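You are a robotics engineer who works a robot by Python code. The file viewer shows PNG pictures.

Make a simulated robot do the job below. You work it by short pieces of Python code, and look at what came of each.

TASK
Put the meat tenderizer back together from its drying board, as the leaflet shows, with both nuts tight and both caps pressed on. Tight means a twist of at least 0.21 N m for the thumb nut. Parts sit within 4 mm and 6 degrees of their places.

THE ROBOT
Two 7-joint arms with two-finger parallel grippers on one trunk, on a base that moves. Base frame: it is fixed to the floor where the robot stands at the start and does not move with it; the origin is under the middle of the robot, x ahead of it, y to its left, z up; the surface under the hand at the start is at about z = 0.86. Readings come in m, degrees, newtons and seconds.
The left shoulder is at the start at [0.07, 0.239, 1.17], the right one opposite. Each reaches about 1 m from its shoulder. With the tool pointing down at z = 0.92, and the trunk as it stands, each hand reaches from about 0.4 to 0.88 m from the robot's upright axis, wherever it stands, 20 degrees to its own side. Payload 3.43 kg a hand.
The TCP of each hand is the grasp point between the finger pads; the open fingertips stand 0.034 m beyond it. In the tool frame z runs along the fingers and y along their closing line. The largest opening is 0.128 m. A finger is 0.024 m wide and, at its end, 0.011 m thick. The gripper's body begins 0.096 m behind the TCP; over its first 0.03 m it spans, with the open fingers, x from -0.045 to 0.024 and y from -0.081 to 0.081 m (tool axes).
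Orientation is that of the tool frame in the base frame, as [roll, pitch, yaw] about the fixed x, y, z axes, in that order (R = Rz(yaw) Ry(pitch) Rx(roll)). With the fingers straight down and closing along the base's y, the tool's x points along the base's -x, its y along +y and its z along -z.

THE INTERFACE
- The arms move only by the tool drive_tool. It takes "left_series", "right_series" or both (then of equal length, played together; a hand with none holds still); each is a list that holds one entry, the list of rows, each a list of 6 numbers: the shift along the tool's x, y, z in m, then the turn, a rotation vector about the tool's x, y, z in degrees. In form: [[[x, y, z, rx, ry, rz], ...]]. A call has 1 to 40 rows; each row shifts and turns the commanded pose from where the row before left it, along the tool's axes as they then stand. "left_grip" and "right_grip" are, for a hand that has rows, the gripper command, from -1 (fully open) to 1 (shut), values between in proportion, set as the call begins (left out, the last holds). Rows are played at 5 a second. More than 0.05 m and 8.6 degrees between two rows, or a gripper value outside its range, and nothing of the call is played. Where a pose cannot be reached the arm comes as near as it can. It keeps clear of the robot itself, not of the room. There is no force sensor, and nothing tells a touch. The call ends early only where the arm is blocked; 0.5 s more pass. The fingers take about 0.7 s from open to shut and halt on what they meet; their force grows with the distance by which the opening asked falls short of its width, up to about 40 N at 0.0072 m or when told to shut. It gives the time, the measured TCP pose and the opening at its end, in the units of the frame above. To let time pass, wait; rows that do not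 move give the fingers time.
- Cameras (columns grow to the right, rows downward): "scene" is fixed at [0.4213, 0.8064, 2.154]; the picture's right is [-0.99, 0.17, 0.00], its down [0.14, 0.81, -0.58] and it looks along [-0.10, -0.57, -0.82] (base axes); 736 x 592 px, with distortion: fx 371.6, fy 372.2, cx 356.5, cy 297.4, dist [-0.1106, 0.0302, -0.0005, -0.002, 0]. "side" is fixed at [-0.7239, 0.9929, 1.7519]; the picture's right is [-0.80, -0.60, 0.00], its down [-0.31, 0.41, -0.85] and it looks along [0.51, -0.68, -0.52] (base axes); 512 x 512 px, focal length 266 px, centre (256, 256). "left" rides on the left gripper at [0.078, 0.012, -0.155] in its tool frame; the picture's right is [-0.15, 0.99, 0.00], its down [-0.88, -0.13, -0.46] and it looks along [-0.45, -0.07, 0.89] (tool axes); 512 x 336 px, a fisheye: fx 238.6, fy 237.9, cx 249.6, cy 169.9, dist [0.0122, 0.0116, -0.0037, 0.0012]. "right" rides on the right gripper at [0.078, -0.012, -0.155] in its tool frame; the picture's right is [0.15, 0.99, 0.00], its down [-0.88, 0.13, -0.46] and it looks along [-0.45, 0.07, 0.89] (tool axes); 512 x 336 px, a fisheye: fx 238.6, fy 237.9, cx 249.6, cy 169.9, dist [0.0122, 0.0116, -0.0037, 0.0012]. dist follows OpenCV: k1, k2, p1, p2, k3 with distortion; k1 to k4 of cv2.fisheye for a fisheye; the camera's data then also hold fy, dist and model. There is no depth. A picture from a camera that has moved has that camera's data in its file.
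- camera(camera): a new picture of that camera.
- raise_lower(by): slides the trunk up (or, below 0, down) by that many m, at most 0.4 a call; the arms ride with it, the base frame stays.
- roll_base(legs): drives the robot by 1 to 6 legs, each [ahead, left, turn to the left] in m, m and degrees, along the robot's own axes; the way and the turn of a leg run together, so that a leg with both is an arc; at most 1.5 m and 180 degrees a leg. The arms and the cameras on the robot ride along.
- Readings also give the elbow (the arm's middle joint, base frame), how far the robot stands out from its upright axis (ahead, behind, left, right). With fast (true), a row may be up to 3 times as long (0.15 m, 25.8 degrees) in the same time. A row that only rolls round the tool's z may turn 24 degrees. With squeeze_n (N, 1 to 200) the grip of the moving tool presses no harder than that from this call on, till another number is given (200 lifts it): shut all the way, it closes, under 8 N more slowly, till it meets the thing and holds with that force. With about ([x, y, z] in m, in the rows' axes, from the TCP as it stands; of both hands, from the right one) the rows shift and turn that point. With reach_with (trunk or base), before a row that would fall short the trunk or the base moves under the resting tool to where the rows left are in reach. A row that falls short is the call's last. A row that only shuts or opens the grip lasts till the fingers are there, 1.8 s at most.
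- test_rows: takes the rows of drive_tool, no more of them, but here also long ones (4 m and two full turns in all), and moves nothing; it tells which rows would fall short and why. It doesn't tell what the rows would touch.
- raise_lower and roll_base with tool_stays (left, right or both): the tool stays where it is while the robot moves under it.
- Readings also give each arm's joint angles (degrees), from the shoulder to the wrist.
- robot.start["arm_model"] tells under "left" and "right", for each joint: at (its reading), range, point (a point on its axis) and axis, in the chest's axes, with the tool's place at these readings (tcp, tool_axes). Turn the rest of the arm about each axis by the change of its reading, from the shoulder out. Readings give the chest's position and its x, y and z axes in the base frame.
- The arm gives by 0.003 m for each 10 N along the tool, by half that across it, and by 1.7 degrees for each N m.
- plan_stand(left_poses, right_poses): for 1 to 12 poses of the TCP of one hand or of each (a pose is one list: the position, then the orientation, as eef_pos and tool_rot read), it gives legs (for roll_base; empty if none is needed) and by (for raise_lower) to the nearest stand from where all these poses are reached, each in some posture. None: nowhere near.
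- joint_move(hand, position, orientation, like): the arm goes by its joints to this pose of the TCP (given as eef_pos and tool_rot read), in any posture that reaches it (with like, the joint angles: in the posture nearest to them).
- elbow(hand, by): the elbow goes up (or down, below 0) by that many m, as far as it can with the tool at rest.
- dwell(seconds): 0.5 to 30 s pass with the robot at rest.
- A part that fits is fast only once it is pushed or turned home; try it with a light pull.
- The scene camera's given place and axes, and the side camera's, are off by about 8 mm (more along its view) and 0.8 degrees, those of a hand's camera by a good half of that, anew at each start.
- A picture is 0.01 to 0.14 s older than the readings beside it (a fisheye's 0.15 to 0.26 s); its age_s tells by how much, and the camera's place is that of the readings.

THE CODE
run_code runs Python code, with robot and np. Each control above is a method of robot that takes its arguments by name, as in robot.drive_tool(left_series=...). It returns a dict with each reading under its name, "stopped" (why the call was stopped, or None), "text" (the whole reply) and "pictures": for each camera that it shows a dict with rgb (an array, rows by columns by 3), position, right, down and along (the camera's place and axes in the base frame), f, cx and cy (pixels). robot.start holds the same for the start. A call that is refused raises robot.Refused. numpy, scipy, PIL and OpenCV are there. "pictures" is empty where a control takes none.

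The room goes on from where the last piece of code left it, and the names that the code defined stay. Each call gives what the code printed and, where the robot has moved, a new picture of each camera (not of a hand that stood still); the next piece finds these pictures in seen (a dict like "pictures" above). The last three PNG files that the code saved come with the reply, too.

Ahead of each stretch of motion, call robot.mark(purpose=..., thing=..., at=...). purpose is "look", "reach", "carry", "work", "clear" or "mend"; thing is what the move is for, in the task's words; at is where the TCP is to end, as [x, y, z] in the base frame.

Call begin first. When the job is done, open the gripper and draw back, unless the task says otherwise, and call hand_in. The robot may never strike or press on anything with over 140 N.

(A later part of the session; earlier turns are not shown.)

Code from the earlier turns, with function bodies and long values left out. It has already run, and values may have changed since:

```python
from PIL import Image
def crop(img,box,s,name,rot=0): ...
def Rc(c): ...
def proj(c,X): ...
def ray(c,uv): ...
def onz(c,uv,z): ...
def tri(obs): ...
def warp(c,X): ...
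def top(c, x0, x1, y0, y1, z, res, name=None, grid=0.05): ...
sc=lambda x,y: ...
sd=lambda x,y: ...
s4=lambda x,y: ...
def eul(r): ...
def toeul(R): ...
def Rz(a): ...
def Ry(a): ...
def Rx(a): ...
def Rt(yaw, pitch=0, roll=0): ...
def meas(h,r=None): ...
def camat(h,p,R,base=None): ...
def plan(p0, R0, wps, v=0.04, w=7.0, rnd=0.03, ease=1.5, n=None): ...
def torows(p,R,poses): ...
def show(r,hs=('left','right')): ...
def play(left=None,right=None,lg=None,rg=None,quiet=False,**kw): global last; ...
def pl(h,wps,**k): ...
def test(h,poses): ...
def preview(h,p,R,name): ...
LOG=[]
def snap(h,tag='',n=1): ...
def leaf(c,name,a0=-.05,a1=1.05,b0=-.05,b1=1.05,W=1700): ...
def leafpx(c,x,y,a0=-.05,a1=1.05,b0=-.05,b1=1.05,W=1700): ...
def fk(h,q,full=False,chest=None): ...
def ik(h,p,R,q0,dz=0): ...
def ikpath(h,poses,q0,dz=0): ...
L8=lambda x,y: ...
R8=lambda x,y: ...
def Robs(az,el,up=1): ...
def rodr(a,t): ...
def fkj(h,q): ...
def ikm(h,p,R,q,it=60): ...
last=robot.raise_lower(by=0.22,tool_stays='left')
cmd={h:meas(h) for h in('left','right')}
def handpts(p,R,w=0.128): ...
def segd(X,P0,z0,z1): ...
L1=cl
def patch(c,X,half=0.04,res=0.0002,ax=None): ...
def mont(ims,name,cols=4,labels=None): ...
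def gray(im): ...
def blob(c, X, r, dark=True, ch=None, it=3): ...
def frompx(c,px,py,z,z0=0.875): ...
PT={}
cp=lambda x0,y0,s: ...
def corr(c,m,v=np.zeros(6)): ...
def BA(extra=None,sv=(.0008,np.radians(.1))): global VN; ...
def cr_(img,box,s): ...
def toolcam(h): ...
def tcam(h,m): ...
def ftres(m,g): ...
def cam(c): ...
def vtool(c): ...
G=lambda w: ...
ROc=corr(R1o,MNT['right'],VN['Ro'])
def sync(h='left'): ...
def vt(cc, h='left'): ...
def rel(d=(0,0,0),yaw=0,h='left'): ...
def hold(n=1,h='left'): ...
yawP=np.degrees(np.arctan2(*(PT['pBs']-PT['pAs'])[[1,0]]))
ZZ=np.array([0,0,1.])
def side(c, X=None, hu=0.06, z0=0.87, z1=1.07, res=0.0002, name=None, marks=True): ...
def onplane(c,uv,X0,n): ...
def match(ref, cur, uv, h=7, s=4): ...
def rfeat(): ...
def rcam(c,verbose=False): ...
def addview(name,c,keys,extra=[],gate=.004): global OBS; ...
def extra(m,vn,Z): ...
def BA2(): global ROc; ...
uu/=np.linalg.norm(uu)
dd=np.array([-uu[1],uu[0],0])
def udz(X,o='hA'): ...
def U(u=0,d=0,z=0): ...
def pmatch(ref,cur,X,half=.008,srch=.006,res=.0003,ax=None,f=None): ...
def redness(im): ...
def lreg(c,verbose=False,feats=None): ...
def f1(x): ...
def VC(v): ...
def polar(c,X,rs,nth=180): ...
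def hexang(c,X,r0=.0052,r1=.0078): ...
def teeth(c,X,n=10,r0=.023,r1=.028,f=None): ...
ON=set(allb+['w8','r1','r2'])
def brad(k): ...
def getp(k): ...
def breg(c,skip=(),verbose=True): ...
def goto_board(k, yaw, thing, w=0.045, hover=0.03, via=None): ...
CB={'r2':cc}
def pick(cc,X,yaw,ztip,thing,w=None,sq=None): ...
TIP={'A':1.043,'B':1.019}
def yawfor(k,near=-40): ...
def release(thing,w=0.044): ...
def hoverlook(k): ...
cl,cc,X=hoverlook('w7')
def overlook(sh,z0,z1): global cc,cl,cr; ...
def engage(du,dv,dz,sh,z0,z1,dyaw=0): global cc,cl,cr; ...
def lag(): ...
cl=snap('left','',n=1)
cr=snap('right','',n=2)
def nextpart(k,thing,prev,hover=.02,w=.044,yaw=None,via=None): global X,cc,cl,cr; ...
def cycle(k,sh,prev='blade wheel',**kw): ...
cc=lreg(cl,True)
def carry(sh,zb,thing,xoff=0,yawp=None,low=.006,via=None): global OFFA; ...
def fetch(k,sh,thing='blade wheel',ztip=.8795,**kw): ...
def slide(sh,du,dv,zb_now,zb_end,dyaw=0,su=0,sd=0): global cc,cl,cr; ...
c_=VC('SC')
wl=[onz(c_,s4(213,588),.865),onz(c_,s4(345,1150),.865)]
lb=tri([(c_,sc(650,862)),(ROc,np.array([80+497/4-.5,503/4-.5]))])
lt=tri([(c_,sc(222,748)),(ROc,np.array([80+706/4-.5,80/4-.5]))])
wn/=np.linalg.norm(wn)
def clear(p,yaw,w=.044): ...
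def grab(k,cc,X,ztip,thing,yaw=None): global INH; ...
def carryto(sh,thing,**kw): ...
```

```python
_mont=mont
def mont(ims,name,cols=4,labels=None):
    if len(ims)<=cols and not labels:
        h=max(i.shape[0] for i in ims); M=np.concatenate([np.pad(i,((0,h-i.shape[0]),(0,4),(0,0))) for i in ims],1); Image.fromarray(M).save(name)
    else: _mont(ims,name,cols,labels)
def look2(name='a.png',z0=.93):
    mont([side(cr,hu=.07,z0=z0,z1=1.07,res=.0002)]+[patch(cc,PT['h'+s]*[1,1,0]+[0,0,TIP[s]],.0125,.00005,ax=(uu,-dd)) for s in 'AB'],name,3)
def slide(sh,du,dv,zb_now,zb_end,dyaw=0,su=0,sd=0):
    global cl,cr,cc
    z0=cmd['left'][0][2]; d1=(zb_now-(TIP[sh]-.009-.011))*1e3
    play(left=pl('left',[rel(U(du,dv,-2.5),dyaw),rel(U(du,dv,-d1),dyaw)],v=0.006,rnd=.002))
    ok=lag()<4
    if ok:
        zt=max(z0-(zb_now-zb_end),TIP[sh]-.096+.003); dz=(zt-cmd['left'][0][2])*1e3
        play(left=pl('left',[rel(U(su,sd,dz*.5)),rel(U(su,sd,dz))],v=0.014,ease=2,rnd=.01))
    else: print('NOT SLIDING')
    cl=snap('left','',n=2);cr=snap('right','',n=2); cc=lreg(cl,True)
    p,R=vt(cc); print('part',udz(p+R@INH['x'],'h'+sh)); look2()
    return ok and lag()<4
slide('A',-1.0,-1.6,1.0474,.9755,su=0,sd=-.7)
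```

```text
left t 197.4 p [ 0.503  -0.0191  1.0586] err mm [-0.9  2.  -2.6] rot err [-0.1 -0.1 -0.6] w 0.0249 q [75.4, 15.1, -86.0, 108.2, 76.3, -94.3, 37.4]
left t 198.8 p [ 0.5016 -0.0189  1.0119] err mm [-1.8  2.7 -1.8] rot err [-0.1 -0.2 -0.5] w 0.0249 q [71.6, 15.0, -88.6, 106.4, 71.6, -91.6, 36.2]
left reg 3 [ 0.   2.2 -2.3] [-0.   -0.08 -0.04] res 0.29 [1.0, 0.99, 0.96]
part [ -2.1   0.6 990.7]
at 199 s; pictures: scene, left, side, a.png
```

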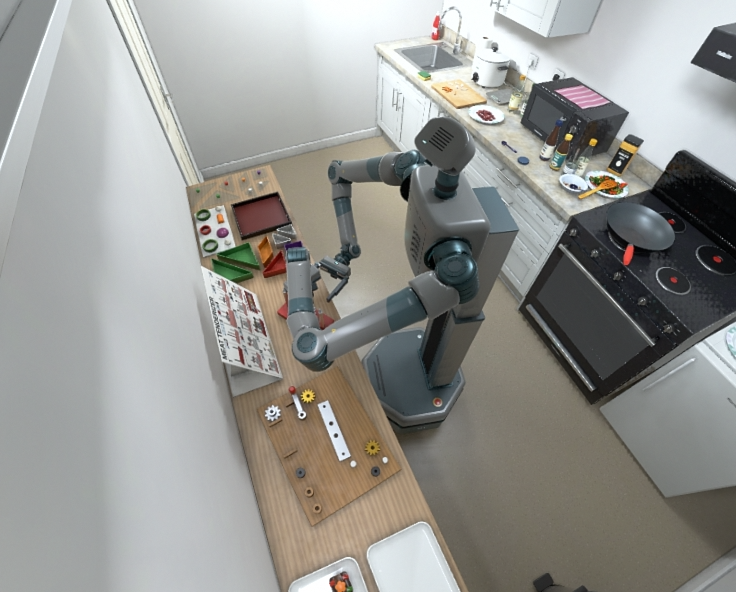

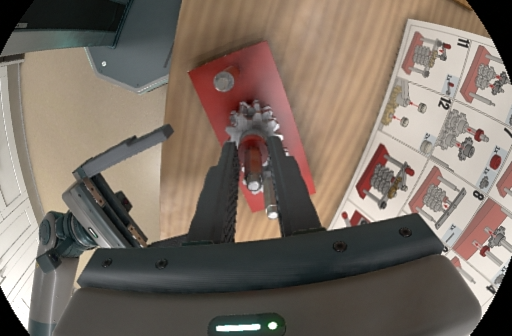

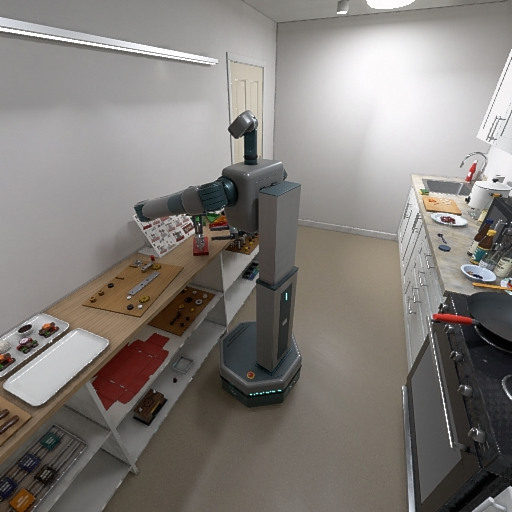

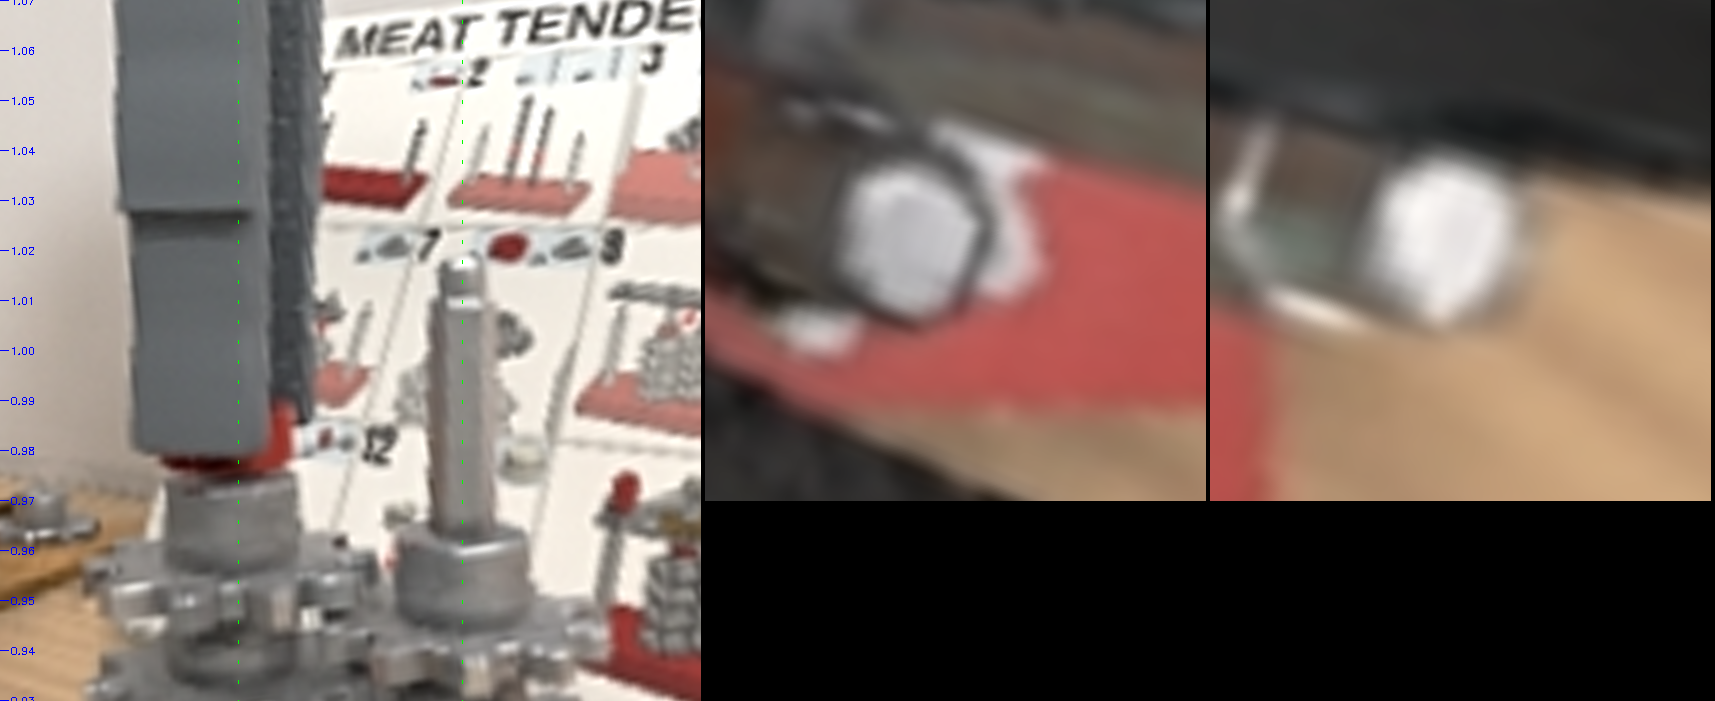

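```python
play(left=pl('left',[rel(U(1.6,-.2,-2.5))],n=2))
cl=snap('left','',n=1);cr=snap('right','',n=1); cc=lreg(cl,True); look2('b.png')
def pathclear(ps):
    E=np.array([(1-b)*((1-a)*lb[0]+a*(lb[0]+[.097,-.409,0]))+b*((1-a)*lt[0]+a*(lt[0]+[.097,-.409,0])) for a in np.linspace(0,1,30) for b in np.linspace(0,1,25)])
    pts=np.array([[x,y,z] for x in(-.047,0,.026) for y in(-.083,-.04,0,.04,.083) for z in(-.096,-.13,-.19)]+[[x,y,.04] for x in(-.03,.03) for y in(-.035,.035)]+[[.105,y,z] for y in(-.03,.05) for z in(-.135,-.18)])
    return round(min(np.linalg.norm((p+pts@R.T)[:,None]-E[None],axis=2).min() for p,R in ps),3)
via=[(np.array([.57,.31,1.05]),Rt(-70))]
OFFB=np.array([.002,0,-.0015])
print(pathclear(goto_board('w8',-76,'blade wheel',hover=.02,via=via)))
```

```text
left t 199.6 p [ 0.5028 -0.022   1.0121] err mm [-1.6  0.8  0.9] rot err [ 0.1 -0.  -0.7] w 0.0249 q [71.7, 14.5, -88.7, 105.6, 71.8, -91.7, 35.8]
left reg 3 [-0.1 -0.4  0. ] [-0.11 -0.08 -0.05] res 0.22 [1.0, 0.99, 0.97]
right reg 19 [ 0.7  1.3 -1.8] [ 0.07 -0.03  0.04] max res 0.67
0.057
at 200 s; pictures: scene, right, side, b.png
```

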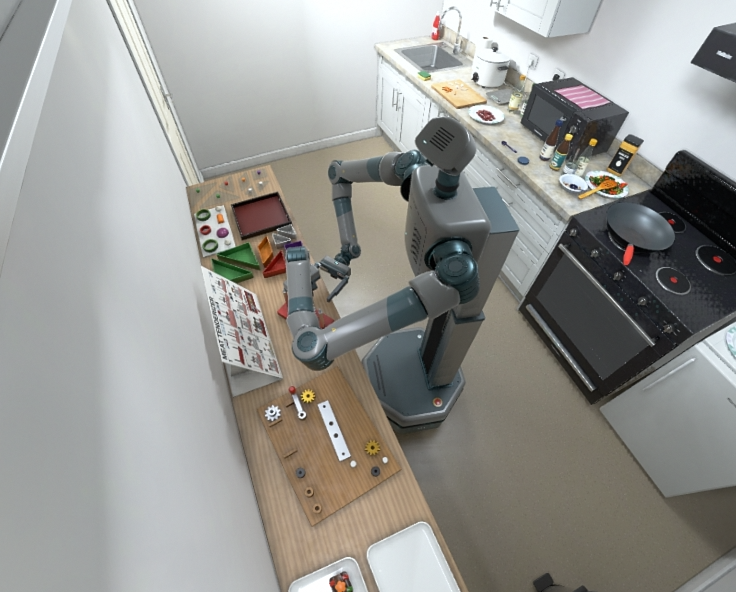

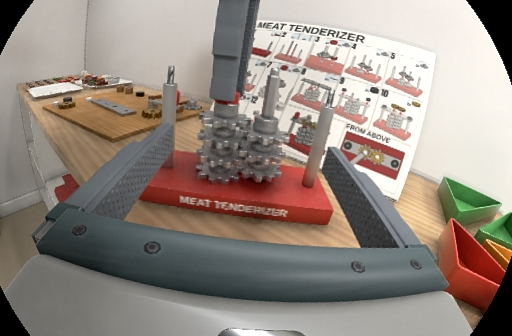

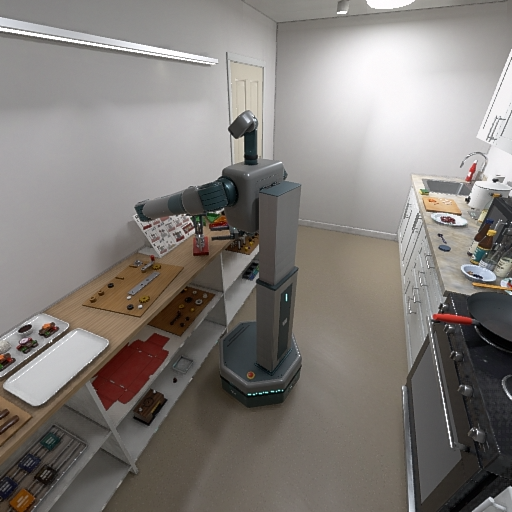

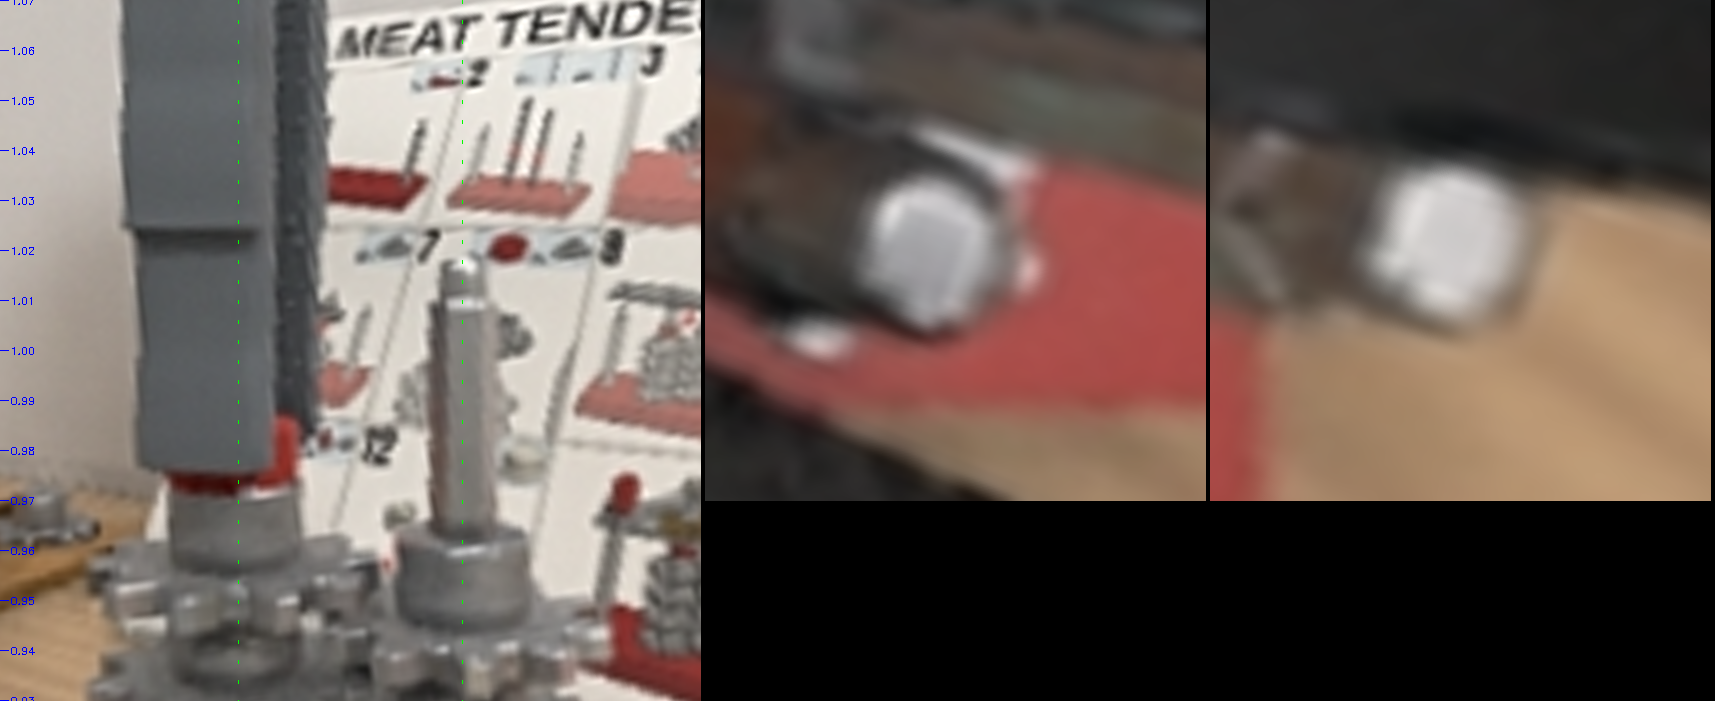

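```python
nextpart('w8','blade wheel','red spacer',hover=.02,yaw=-76,via=via); CB['w8']=cc
```

```text
left t 204.8 p [0.6638 0.346  0.9505] err mm [ 2.3 -0.4  2. ] rot err [ 0.  -0.1 -0.2] w 0.0441 q [68.3, 44.1, -85.2, 79.6, 76.2, -76.8, -39.8]
board reg 5 [-0.9 -0.1  0.6] [ 0.   -0.01 -0.06] res {'b2': 0.1, 'b3': 0.1, 'b4': 0.1, 'g2': 0.1, 'w8': 0.1}
seen-cmd [ 2.1 -1.8 -0.1] part moved [ 0.1 -0.1  0. ] hex [44.5, 12.4] teeth [13.8, 0.1] 44.0
at 205 s; pictures: scene, left, side, a.png
```

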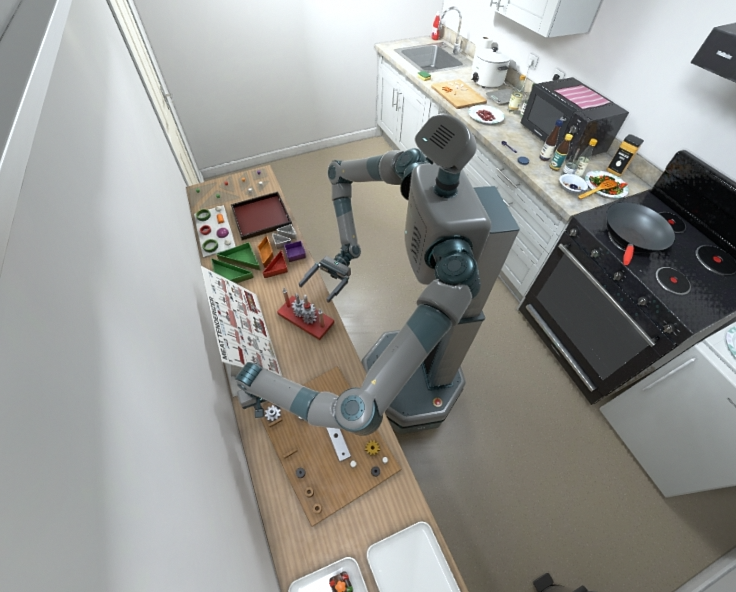

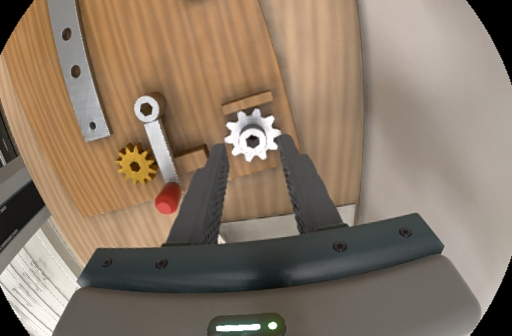

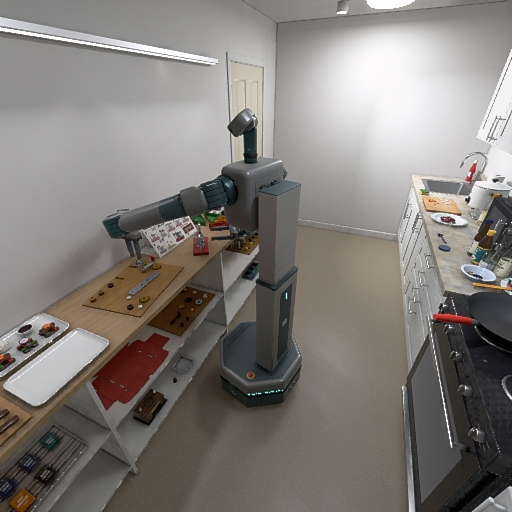

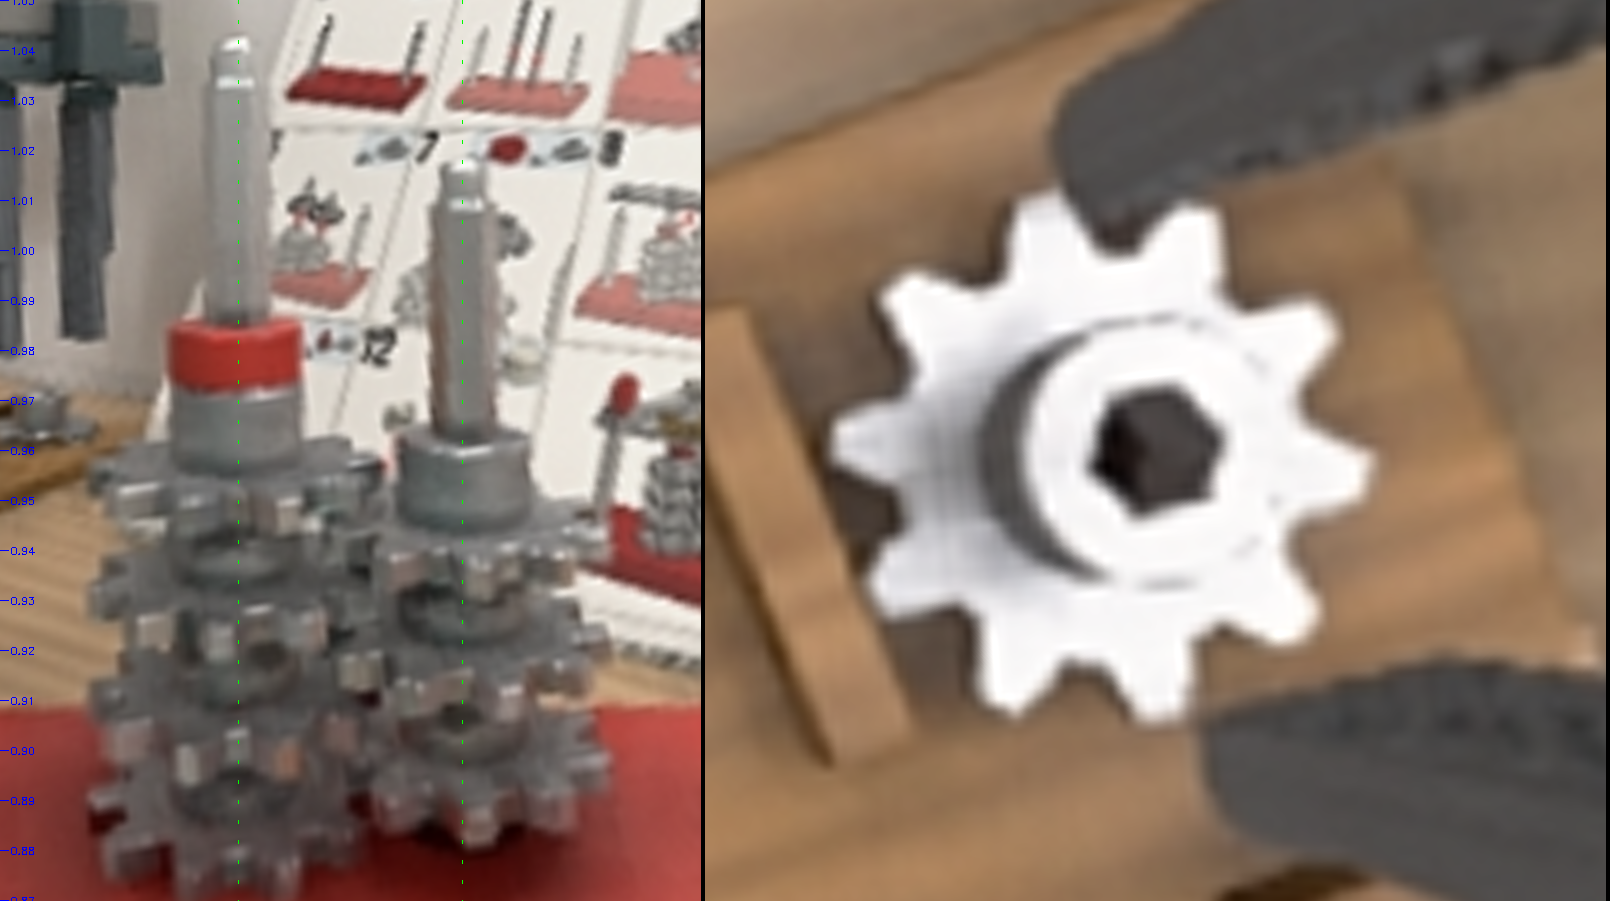

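```python
TOFF={'A':U(-.7,0),'B':U(0,.4)}
grab('w8',cc,X,.8795,'blade wheel',yaw=-76)
assert abs(INH['dh'])<4 and last['left_gripper_width']>.02
via=[(np.array([.65,.35,1.0]),Rt(-76)),(np.array([.58,.31,1.06]),Rt(-66))]
print(pathclear(carry('B',INH['zb'],'blade wheel',via=via)))
carryto('B','blade wheel',via=via)
```

```text
move [  0.    1.7 -34.9] turn 0.2
left t 206.6 p [0.6633 0.3471 0.9129] err mm [ 1.8 -1.1 -0.7] rot err [ 0.  -0.  -0.4] w 0.026 q [65.4, 42.5, -85.4, 76.0, 75.0, -73.9, -41.5]
in hand [ 0.1  0.4 20.3] hex off -0.4 tcp z 0.9133
0.072
left t 211.5 p [ 0.5365 -0.0488  1.065 ] err mm [-1.   0.8 -2. ] rot err [-0.2  0.1 -0.4] w 0.026 q [75.1, 10.6, -84.5, 99.0, 75.7, -94.6, 43.9]
left reg 2 [-2.4  1.2  0.5] [-0.03 -0.05 -0.02] res 0.05 [1.0, 0.99]
tcp [   1.2   -0.2 1064.5] part [   1.2    0.2 1044.2] seen-cmd [-0.7 -3.5 -2.5] yaw -43.0
at 212 s; pictures: scene, right, left, side, a.png
```

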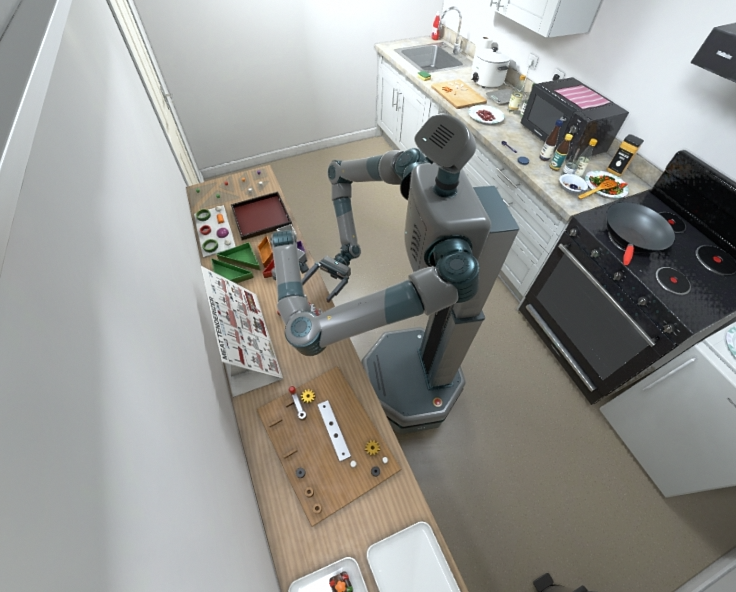

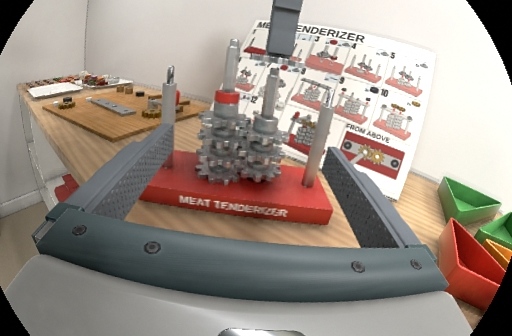

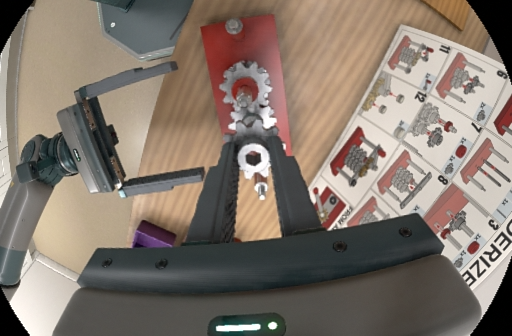

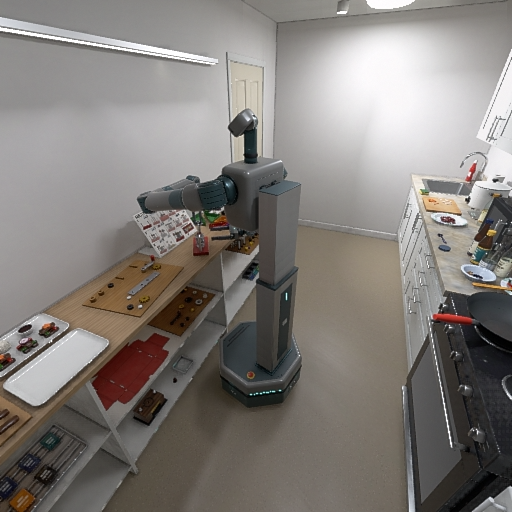

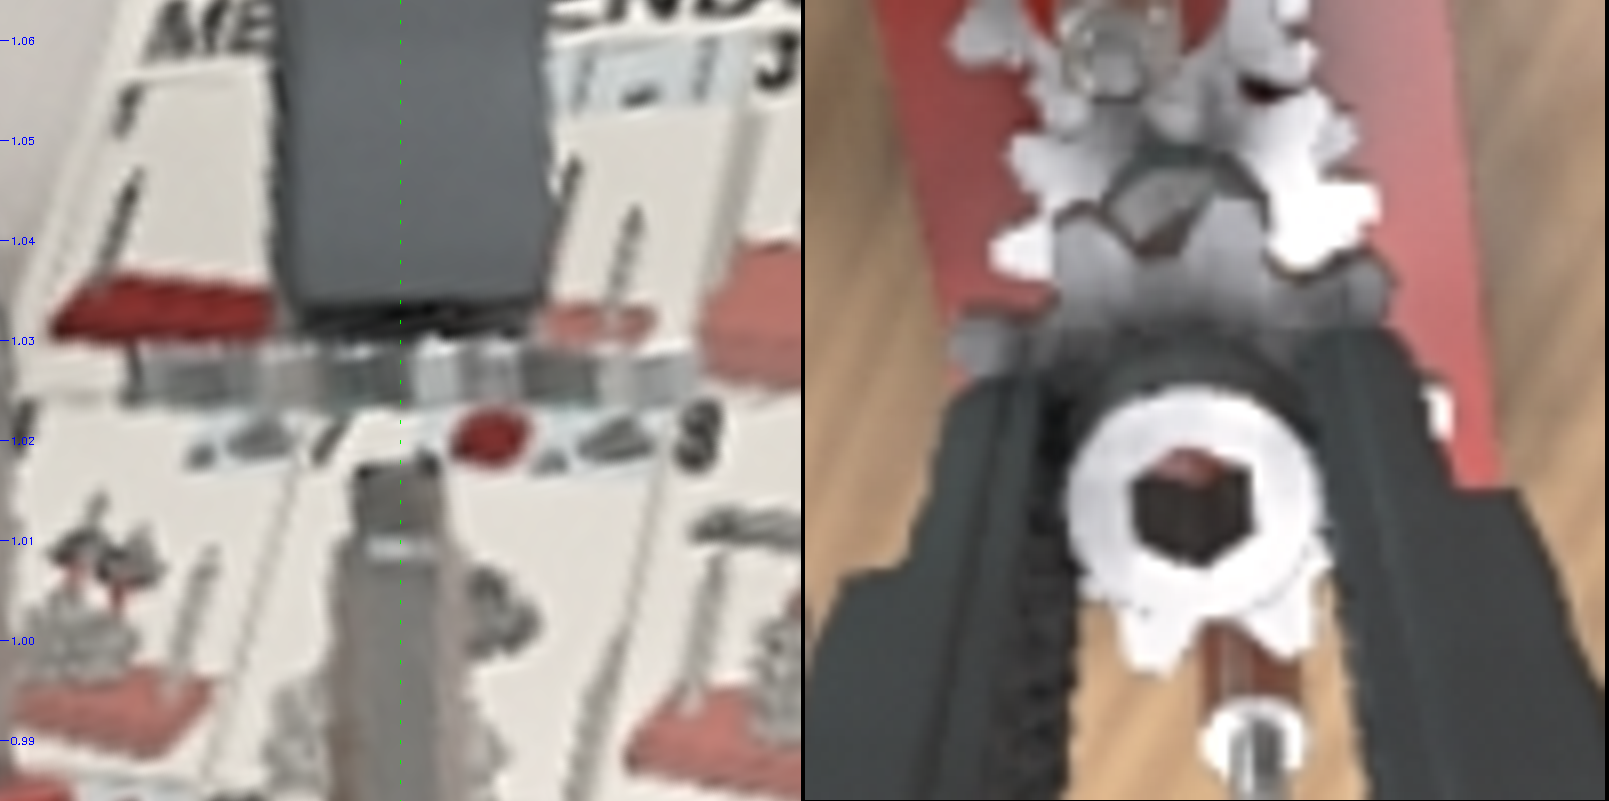

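```python
slide('B',-1.1,0.0,1.023,.9635)
top(VC('L5'),0.38,0.53,0.31,0.56,0.879,0.0002,'b.png',grid=.02)
top(CB['w8'],0.48,0.66,0.26,0.44,0.9,0.0002,'c.png',grid=.02);
```

```text
left t 213.0 p [ 0.5347 -0.0484  1.0431] err mm [-2.   0.4  0.1] rot err [-0.2  0.1 -0.4] w 0.026 q [73.8, 11.0, -86.4, 98.6, 74.2, -92.4, 43.6]
left t 214.4 p [ 0.5354 -0.0477  1.0051] err mm [-1.3  1.1 -2.4] rot err [-0.2  0.1 -0.4] w 0.026 q [71.0, 10.9, -88.2, 96.9, 71.1, -90.1, 42.5]
left reg 2 [-1.6  0.3 -0.7] [ 0.   -0.04  0.  ] res 0.07 [1.0, 0.99]
part [ -3.    1.3 986.4]
at 214 s; pictures: scene, left, side, a.png, b.png, c.png
```

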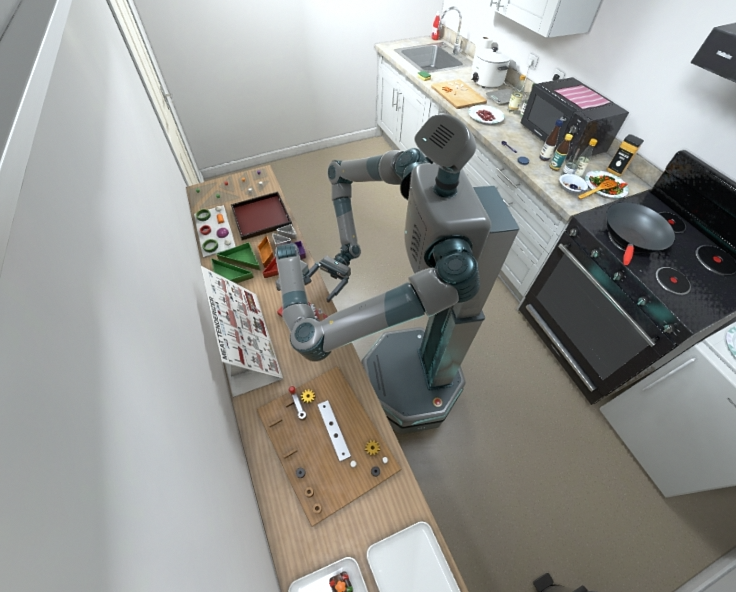

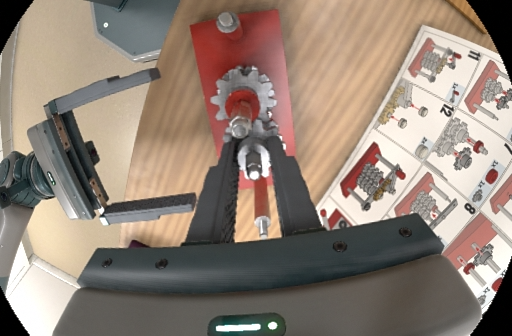

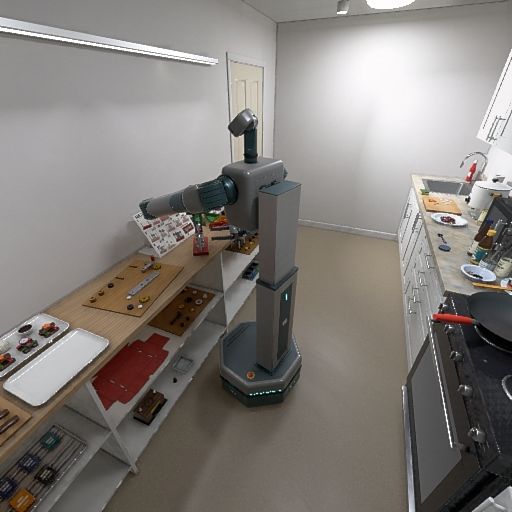

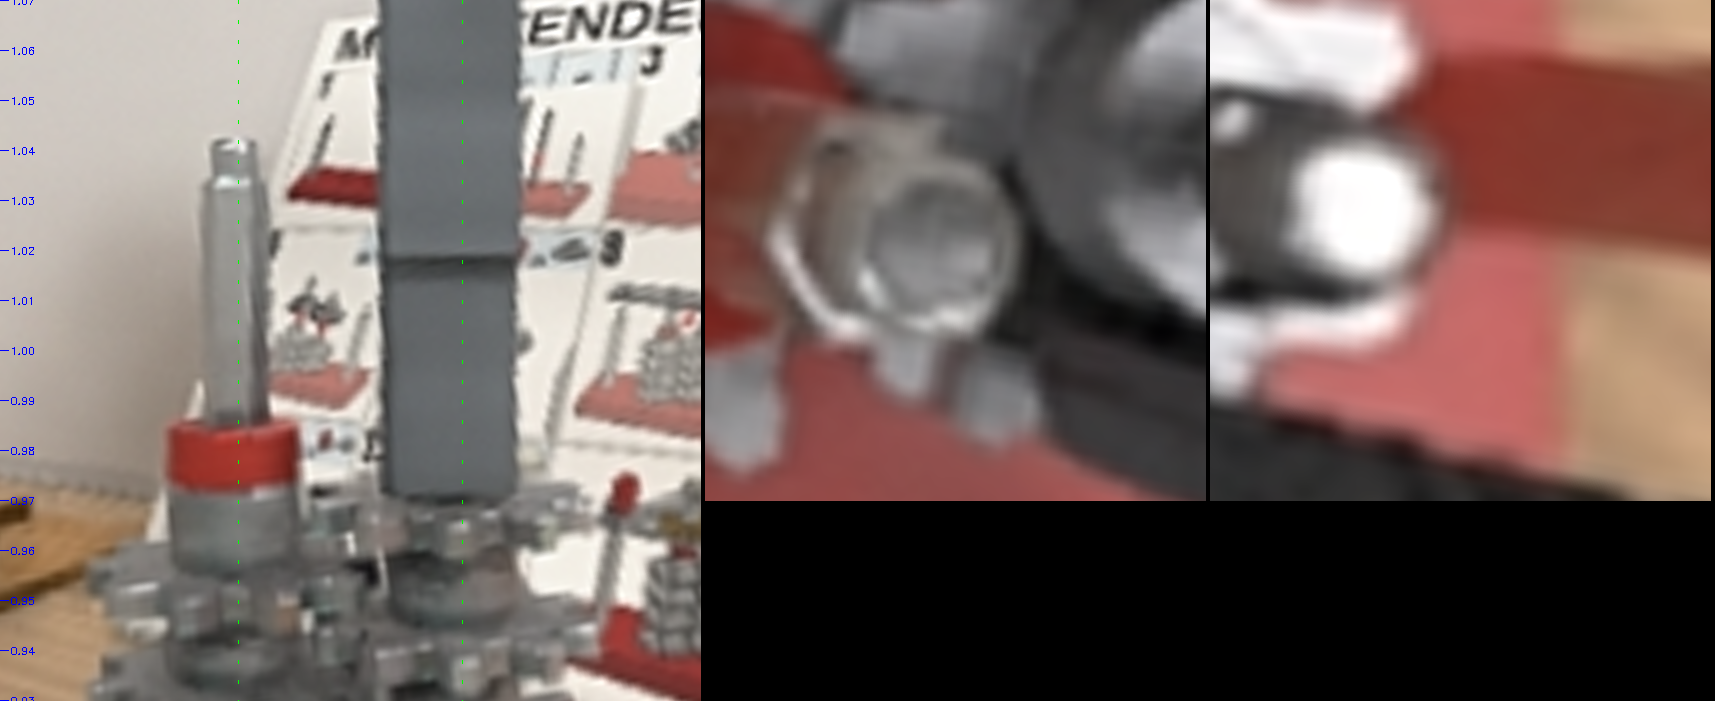

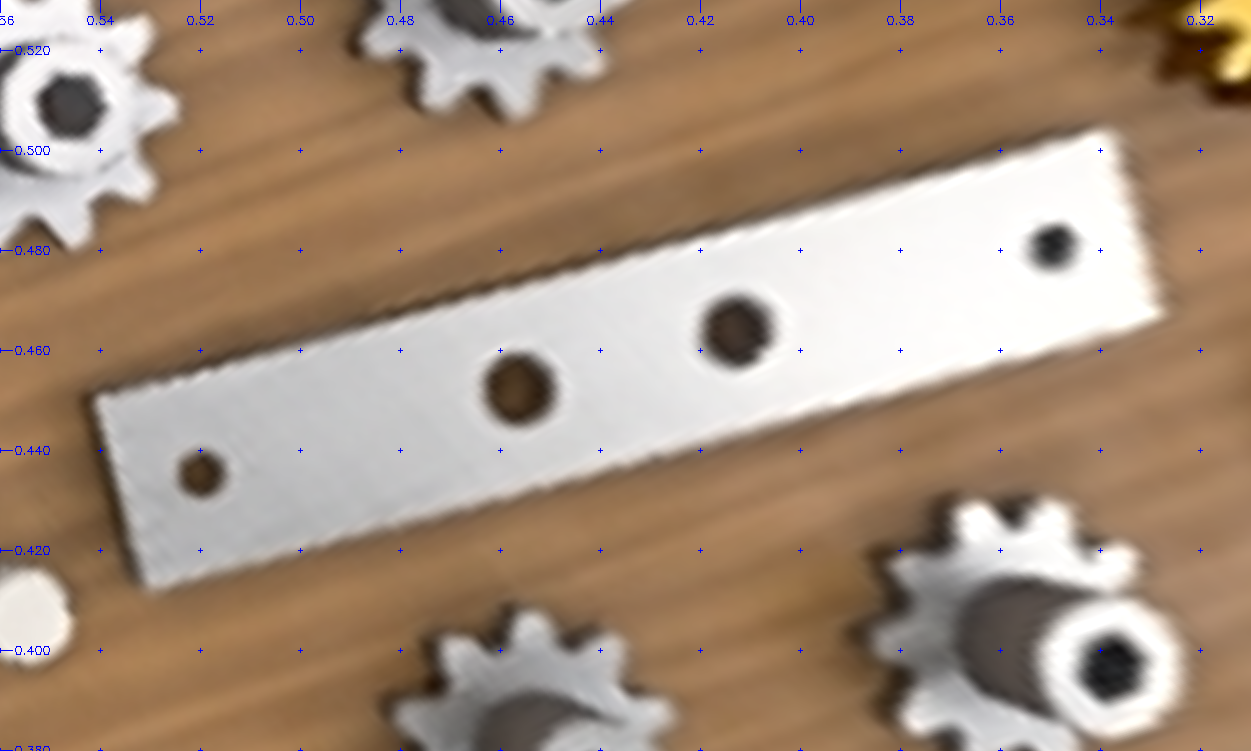

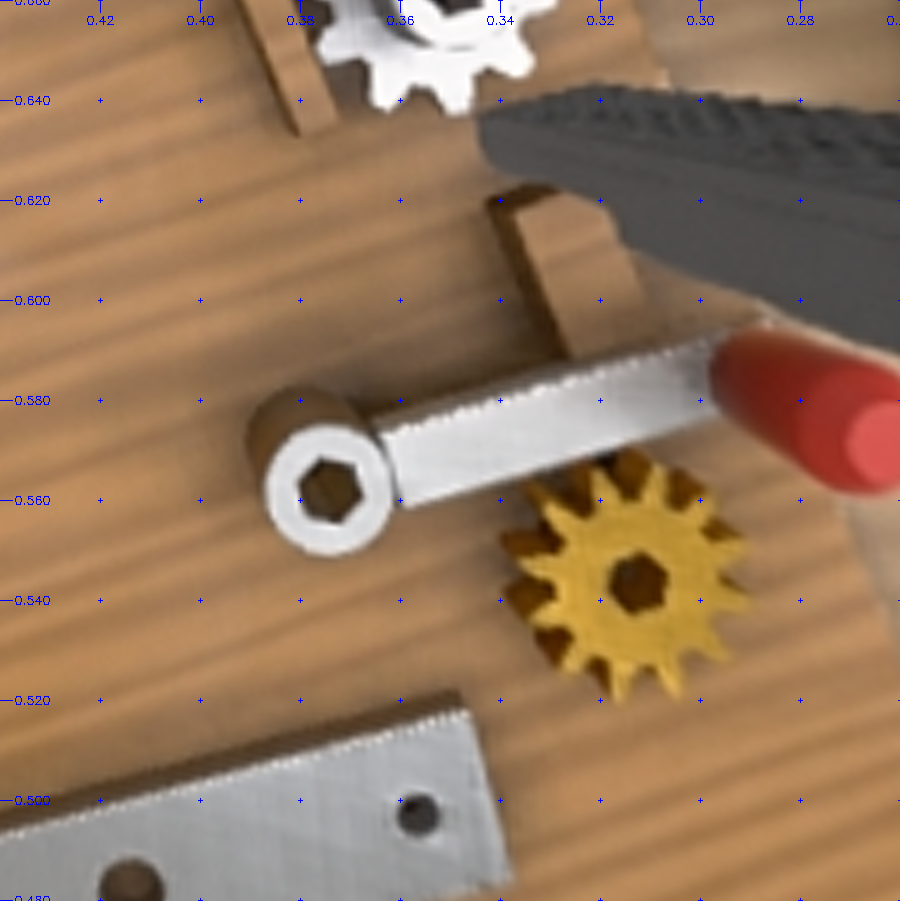

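```python
play(left=pl('left',[rel(U(2.6,-1.1,0))],n=2))
cl=snap('left','',n=1);cr=snap('right','',n=1); cc=lreg(cl,True); p,R=vt(cc); print('part',udz(p+R@INH['x'],'hB')); look2('a.png')
bytag={c['tag']:c for c in LOG if c['tag']}
ims=[top(c,0.52,0.66,0.26,0.44,0.897,0.0004,grid=.02) for c in(VC('L1'),VC('L5'),CB['r2'],cam(bytag['at spacer']),cam(bytag['hover w6']),CB['w8'])]
mont(ims,'b.png',3,['t16','t37','t52 hover spacer','t55 at spacer','t87','t205'])
```

```text
left t 215.1 p [ 0.5363 -0.0502  1.0049] err mm [-1.6  1.2 -2.6] rot err [-0.2  0.1 -0.4] w 0.026 q [71.1, 10.6, -88.2, 96.4, 71.2, -90.1, 42.4]
left reg 2 [-2.7  0.   0.7] [-0.01 -0.07  0.01] res 0.17 [1.0, 0.98]
part [ -1.7   0.8 984.1]
at 215 s; pictures: scene, side, a.png, b.png
```

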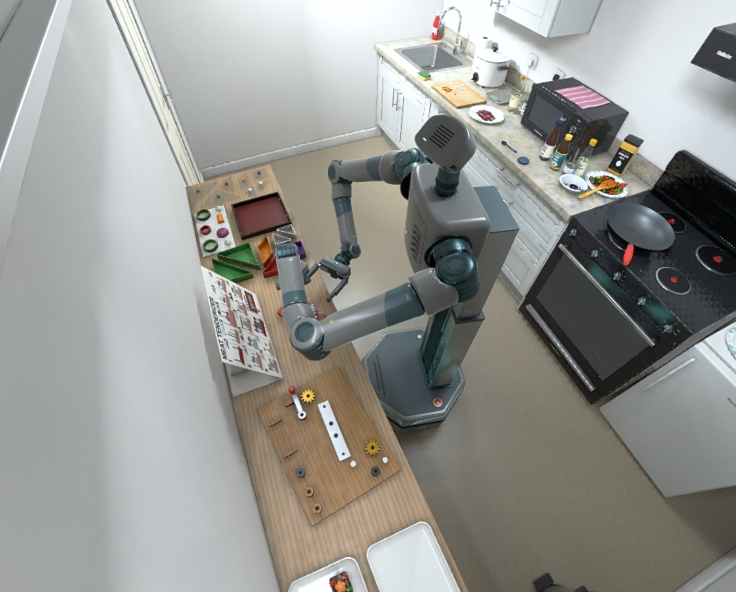

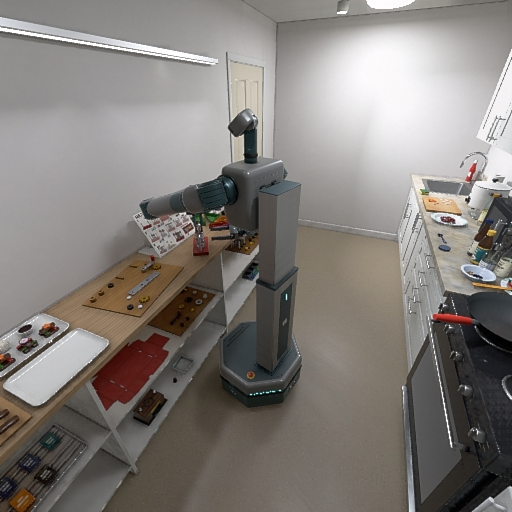

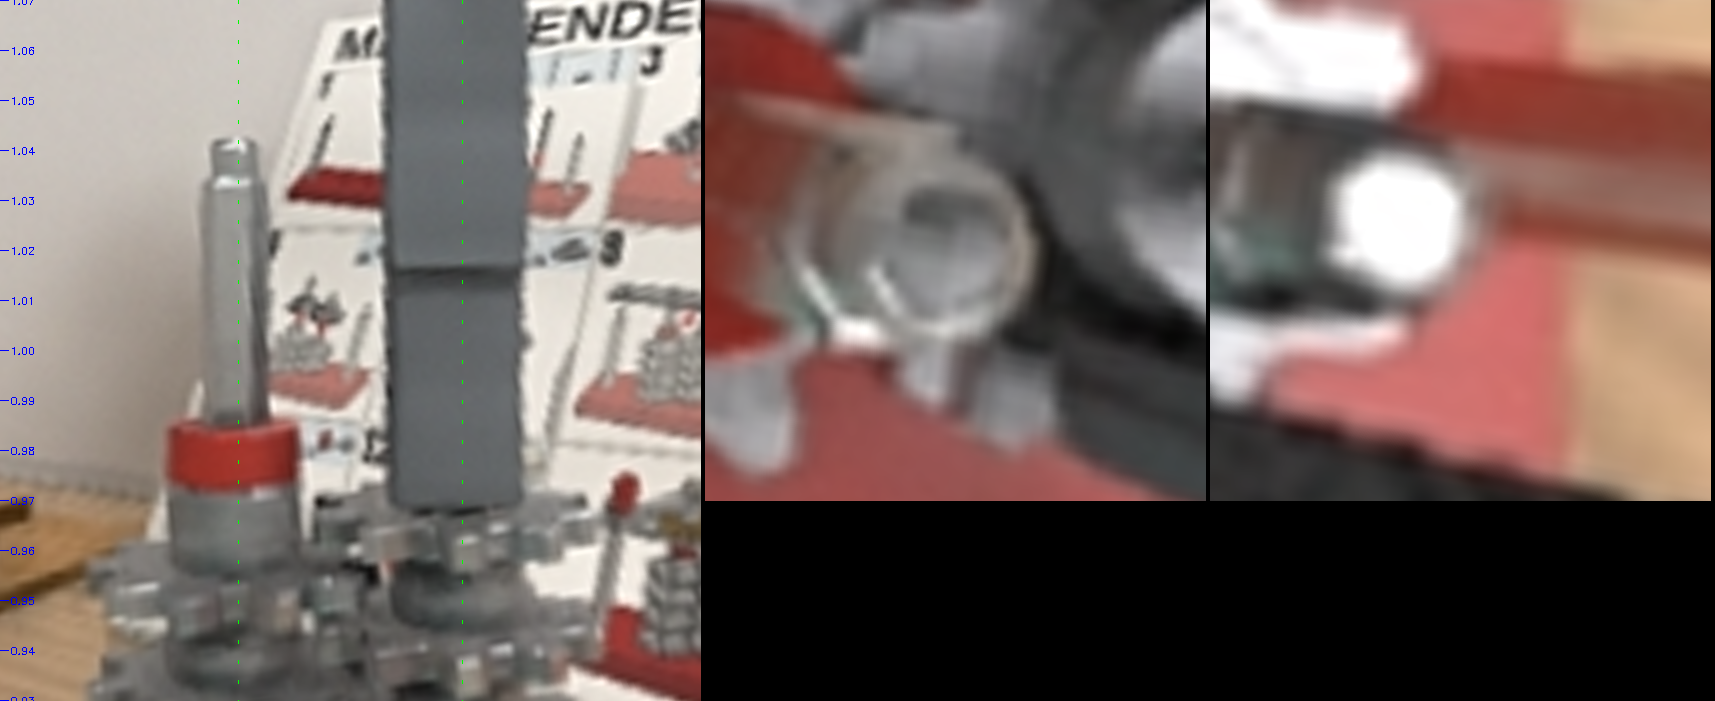

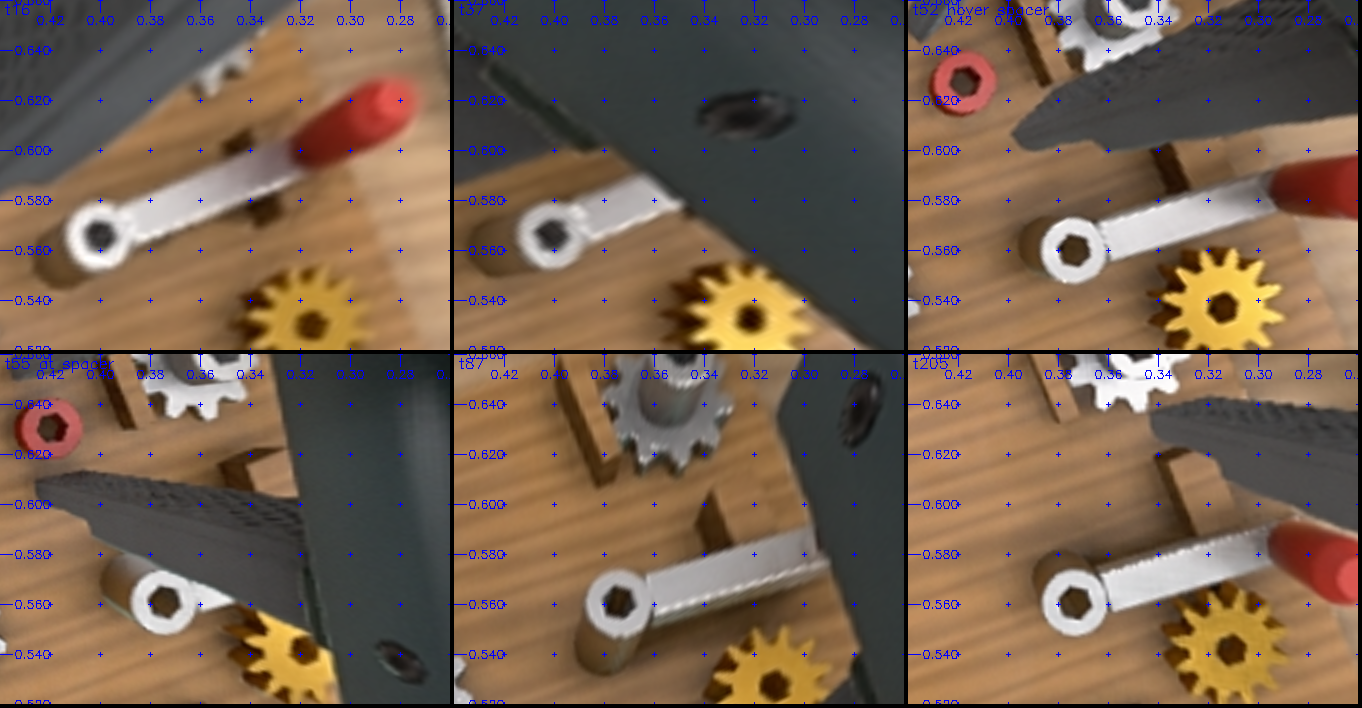

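```python
rs=[c for c in LOG if c['h']=='right' and 15<c['r']['t']<66]
mont([cr_(c['rgb'],(135,80,205,125),5) for c in rs],'b.png',5,['t%.0f'%c['r']['t'] for c in rs])
k=tri([(VC('L1'),proj(cam(L1),[0.7-178*.0004,0.76-1232*.0004,.875])),(VC('SC'),s4(432,592))]); print('knob top then',k)
k2=tri([(CB['w8'],proj(CB['w8'],[.66-442*.0002,.44-888*.0002,.9])),(CB['r2'],np.array([147.,222.]))]); print(k2)
```

```text
knob top then (array([0.6007, 0.318 , 0.9261]), [array([-0.3, -0.2]), array([-0.2,  0.2])])
(array([0.5829, 0.2843, 0.9239]), [array([ 1.3, -2.3]), array([-1.9,  1.5])])
at 215 s; pictures: b.png
```

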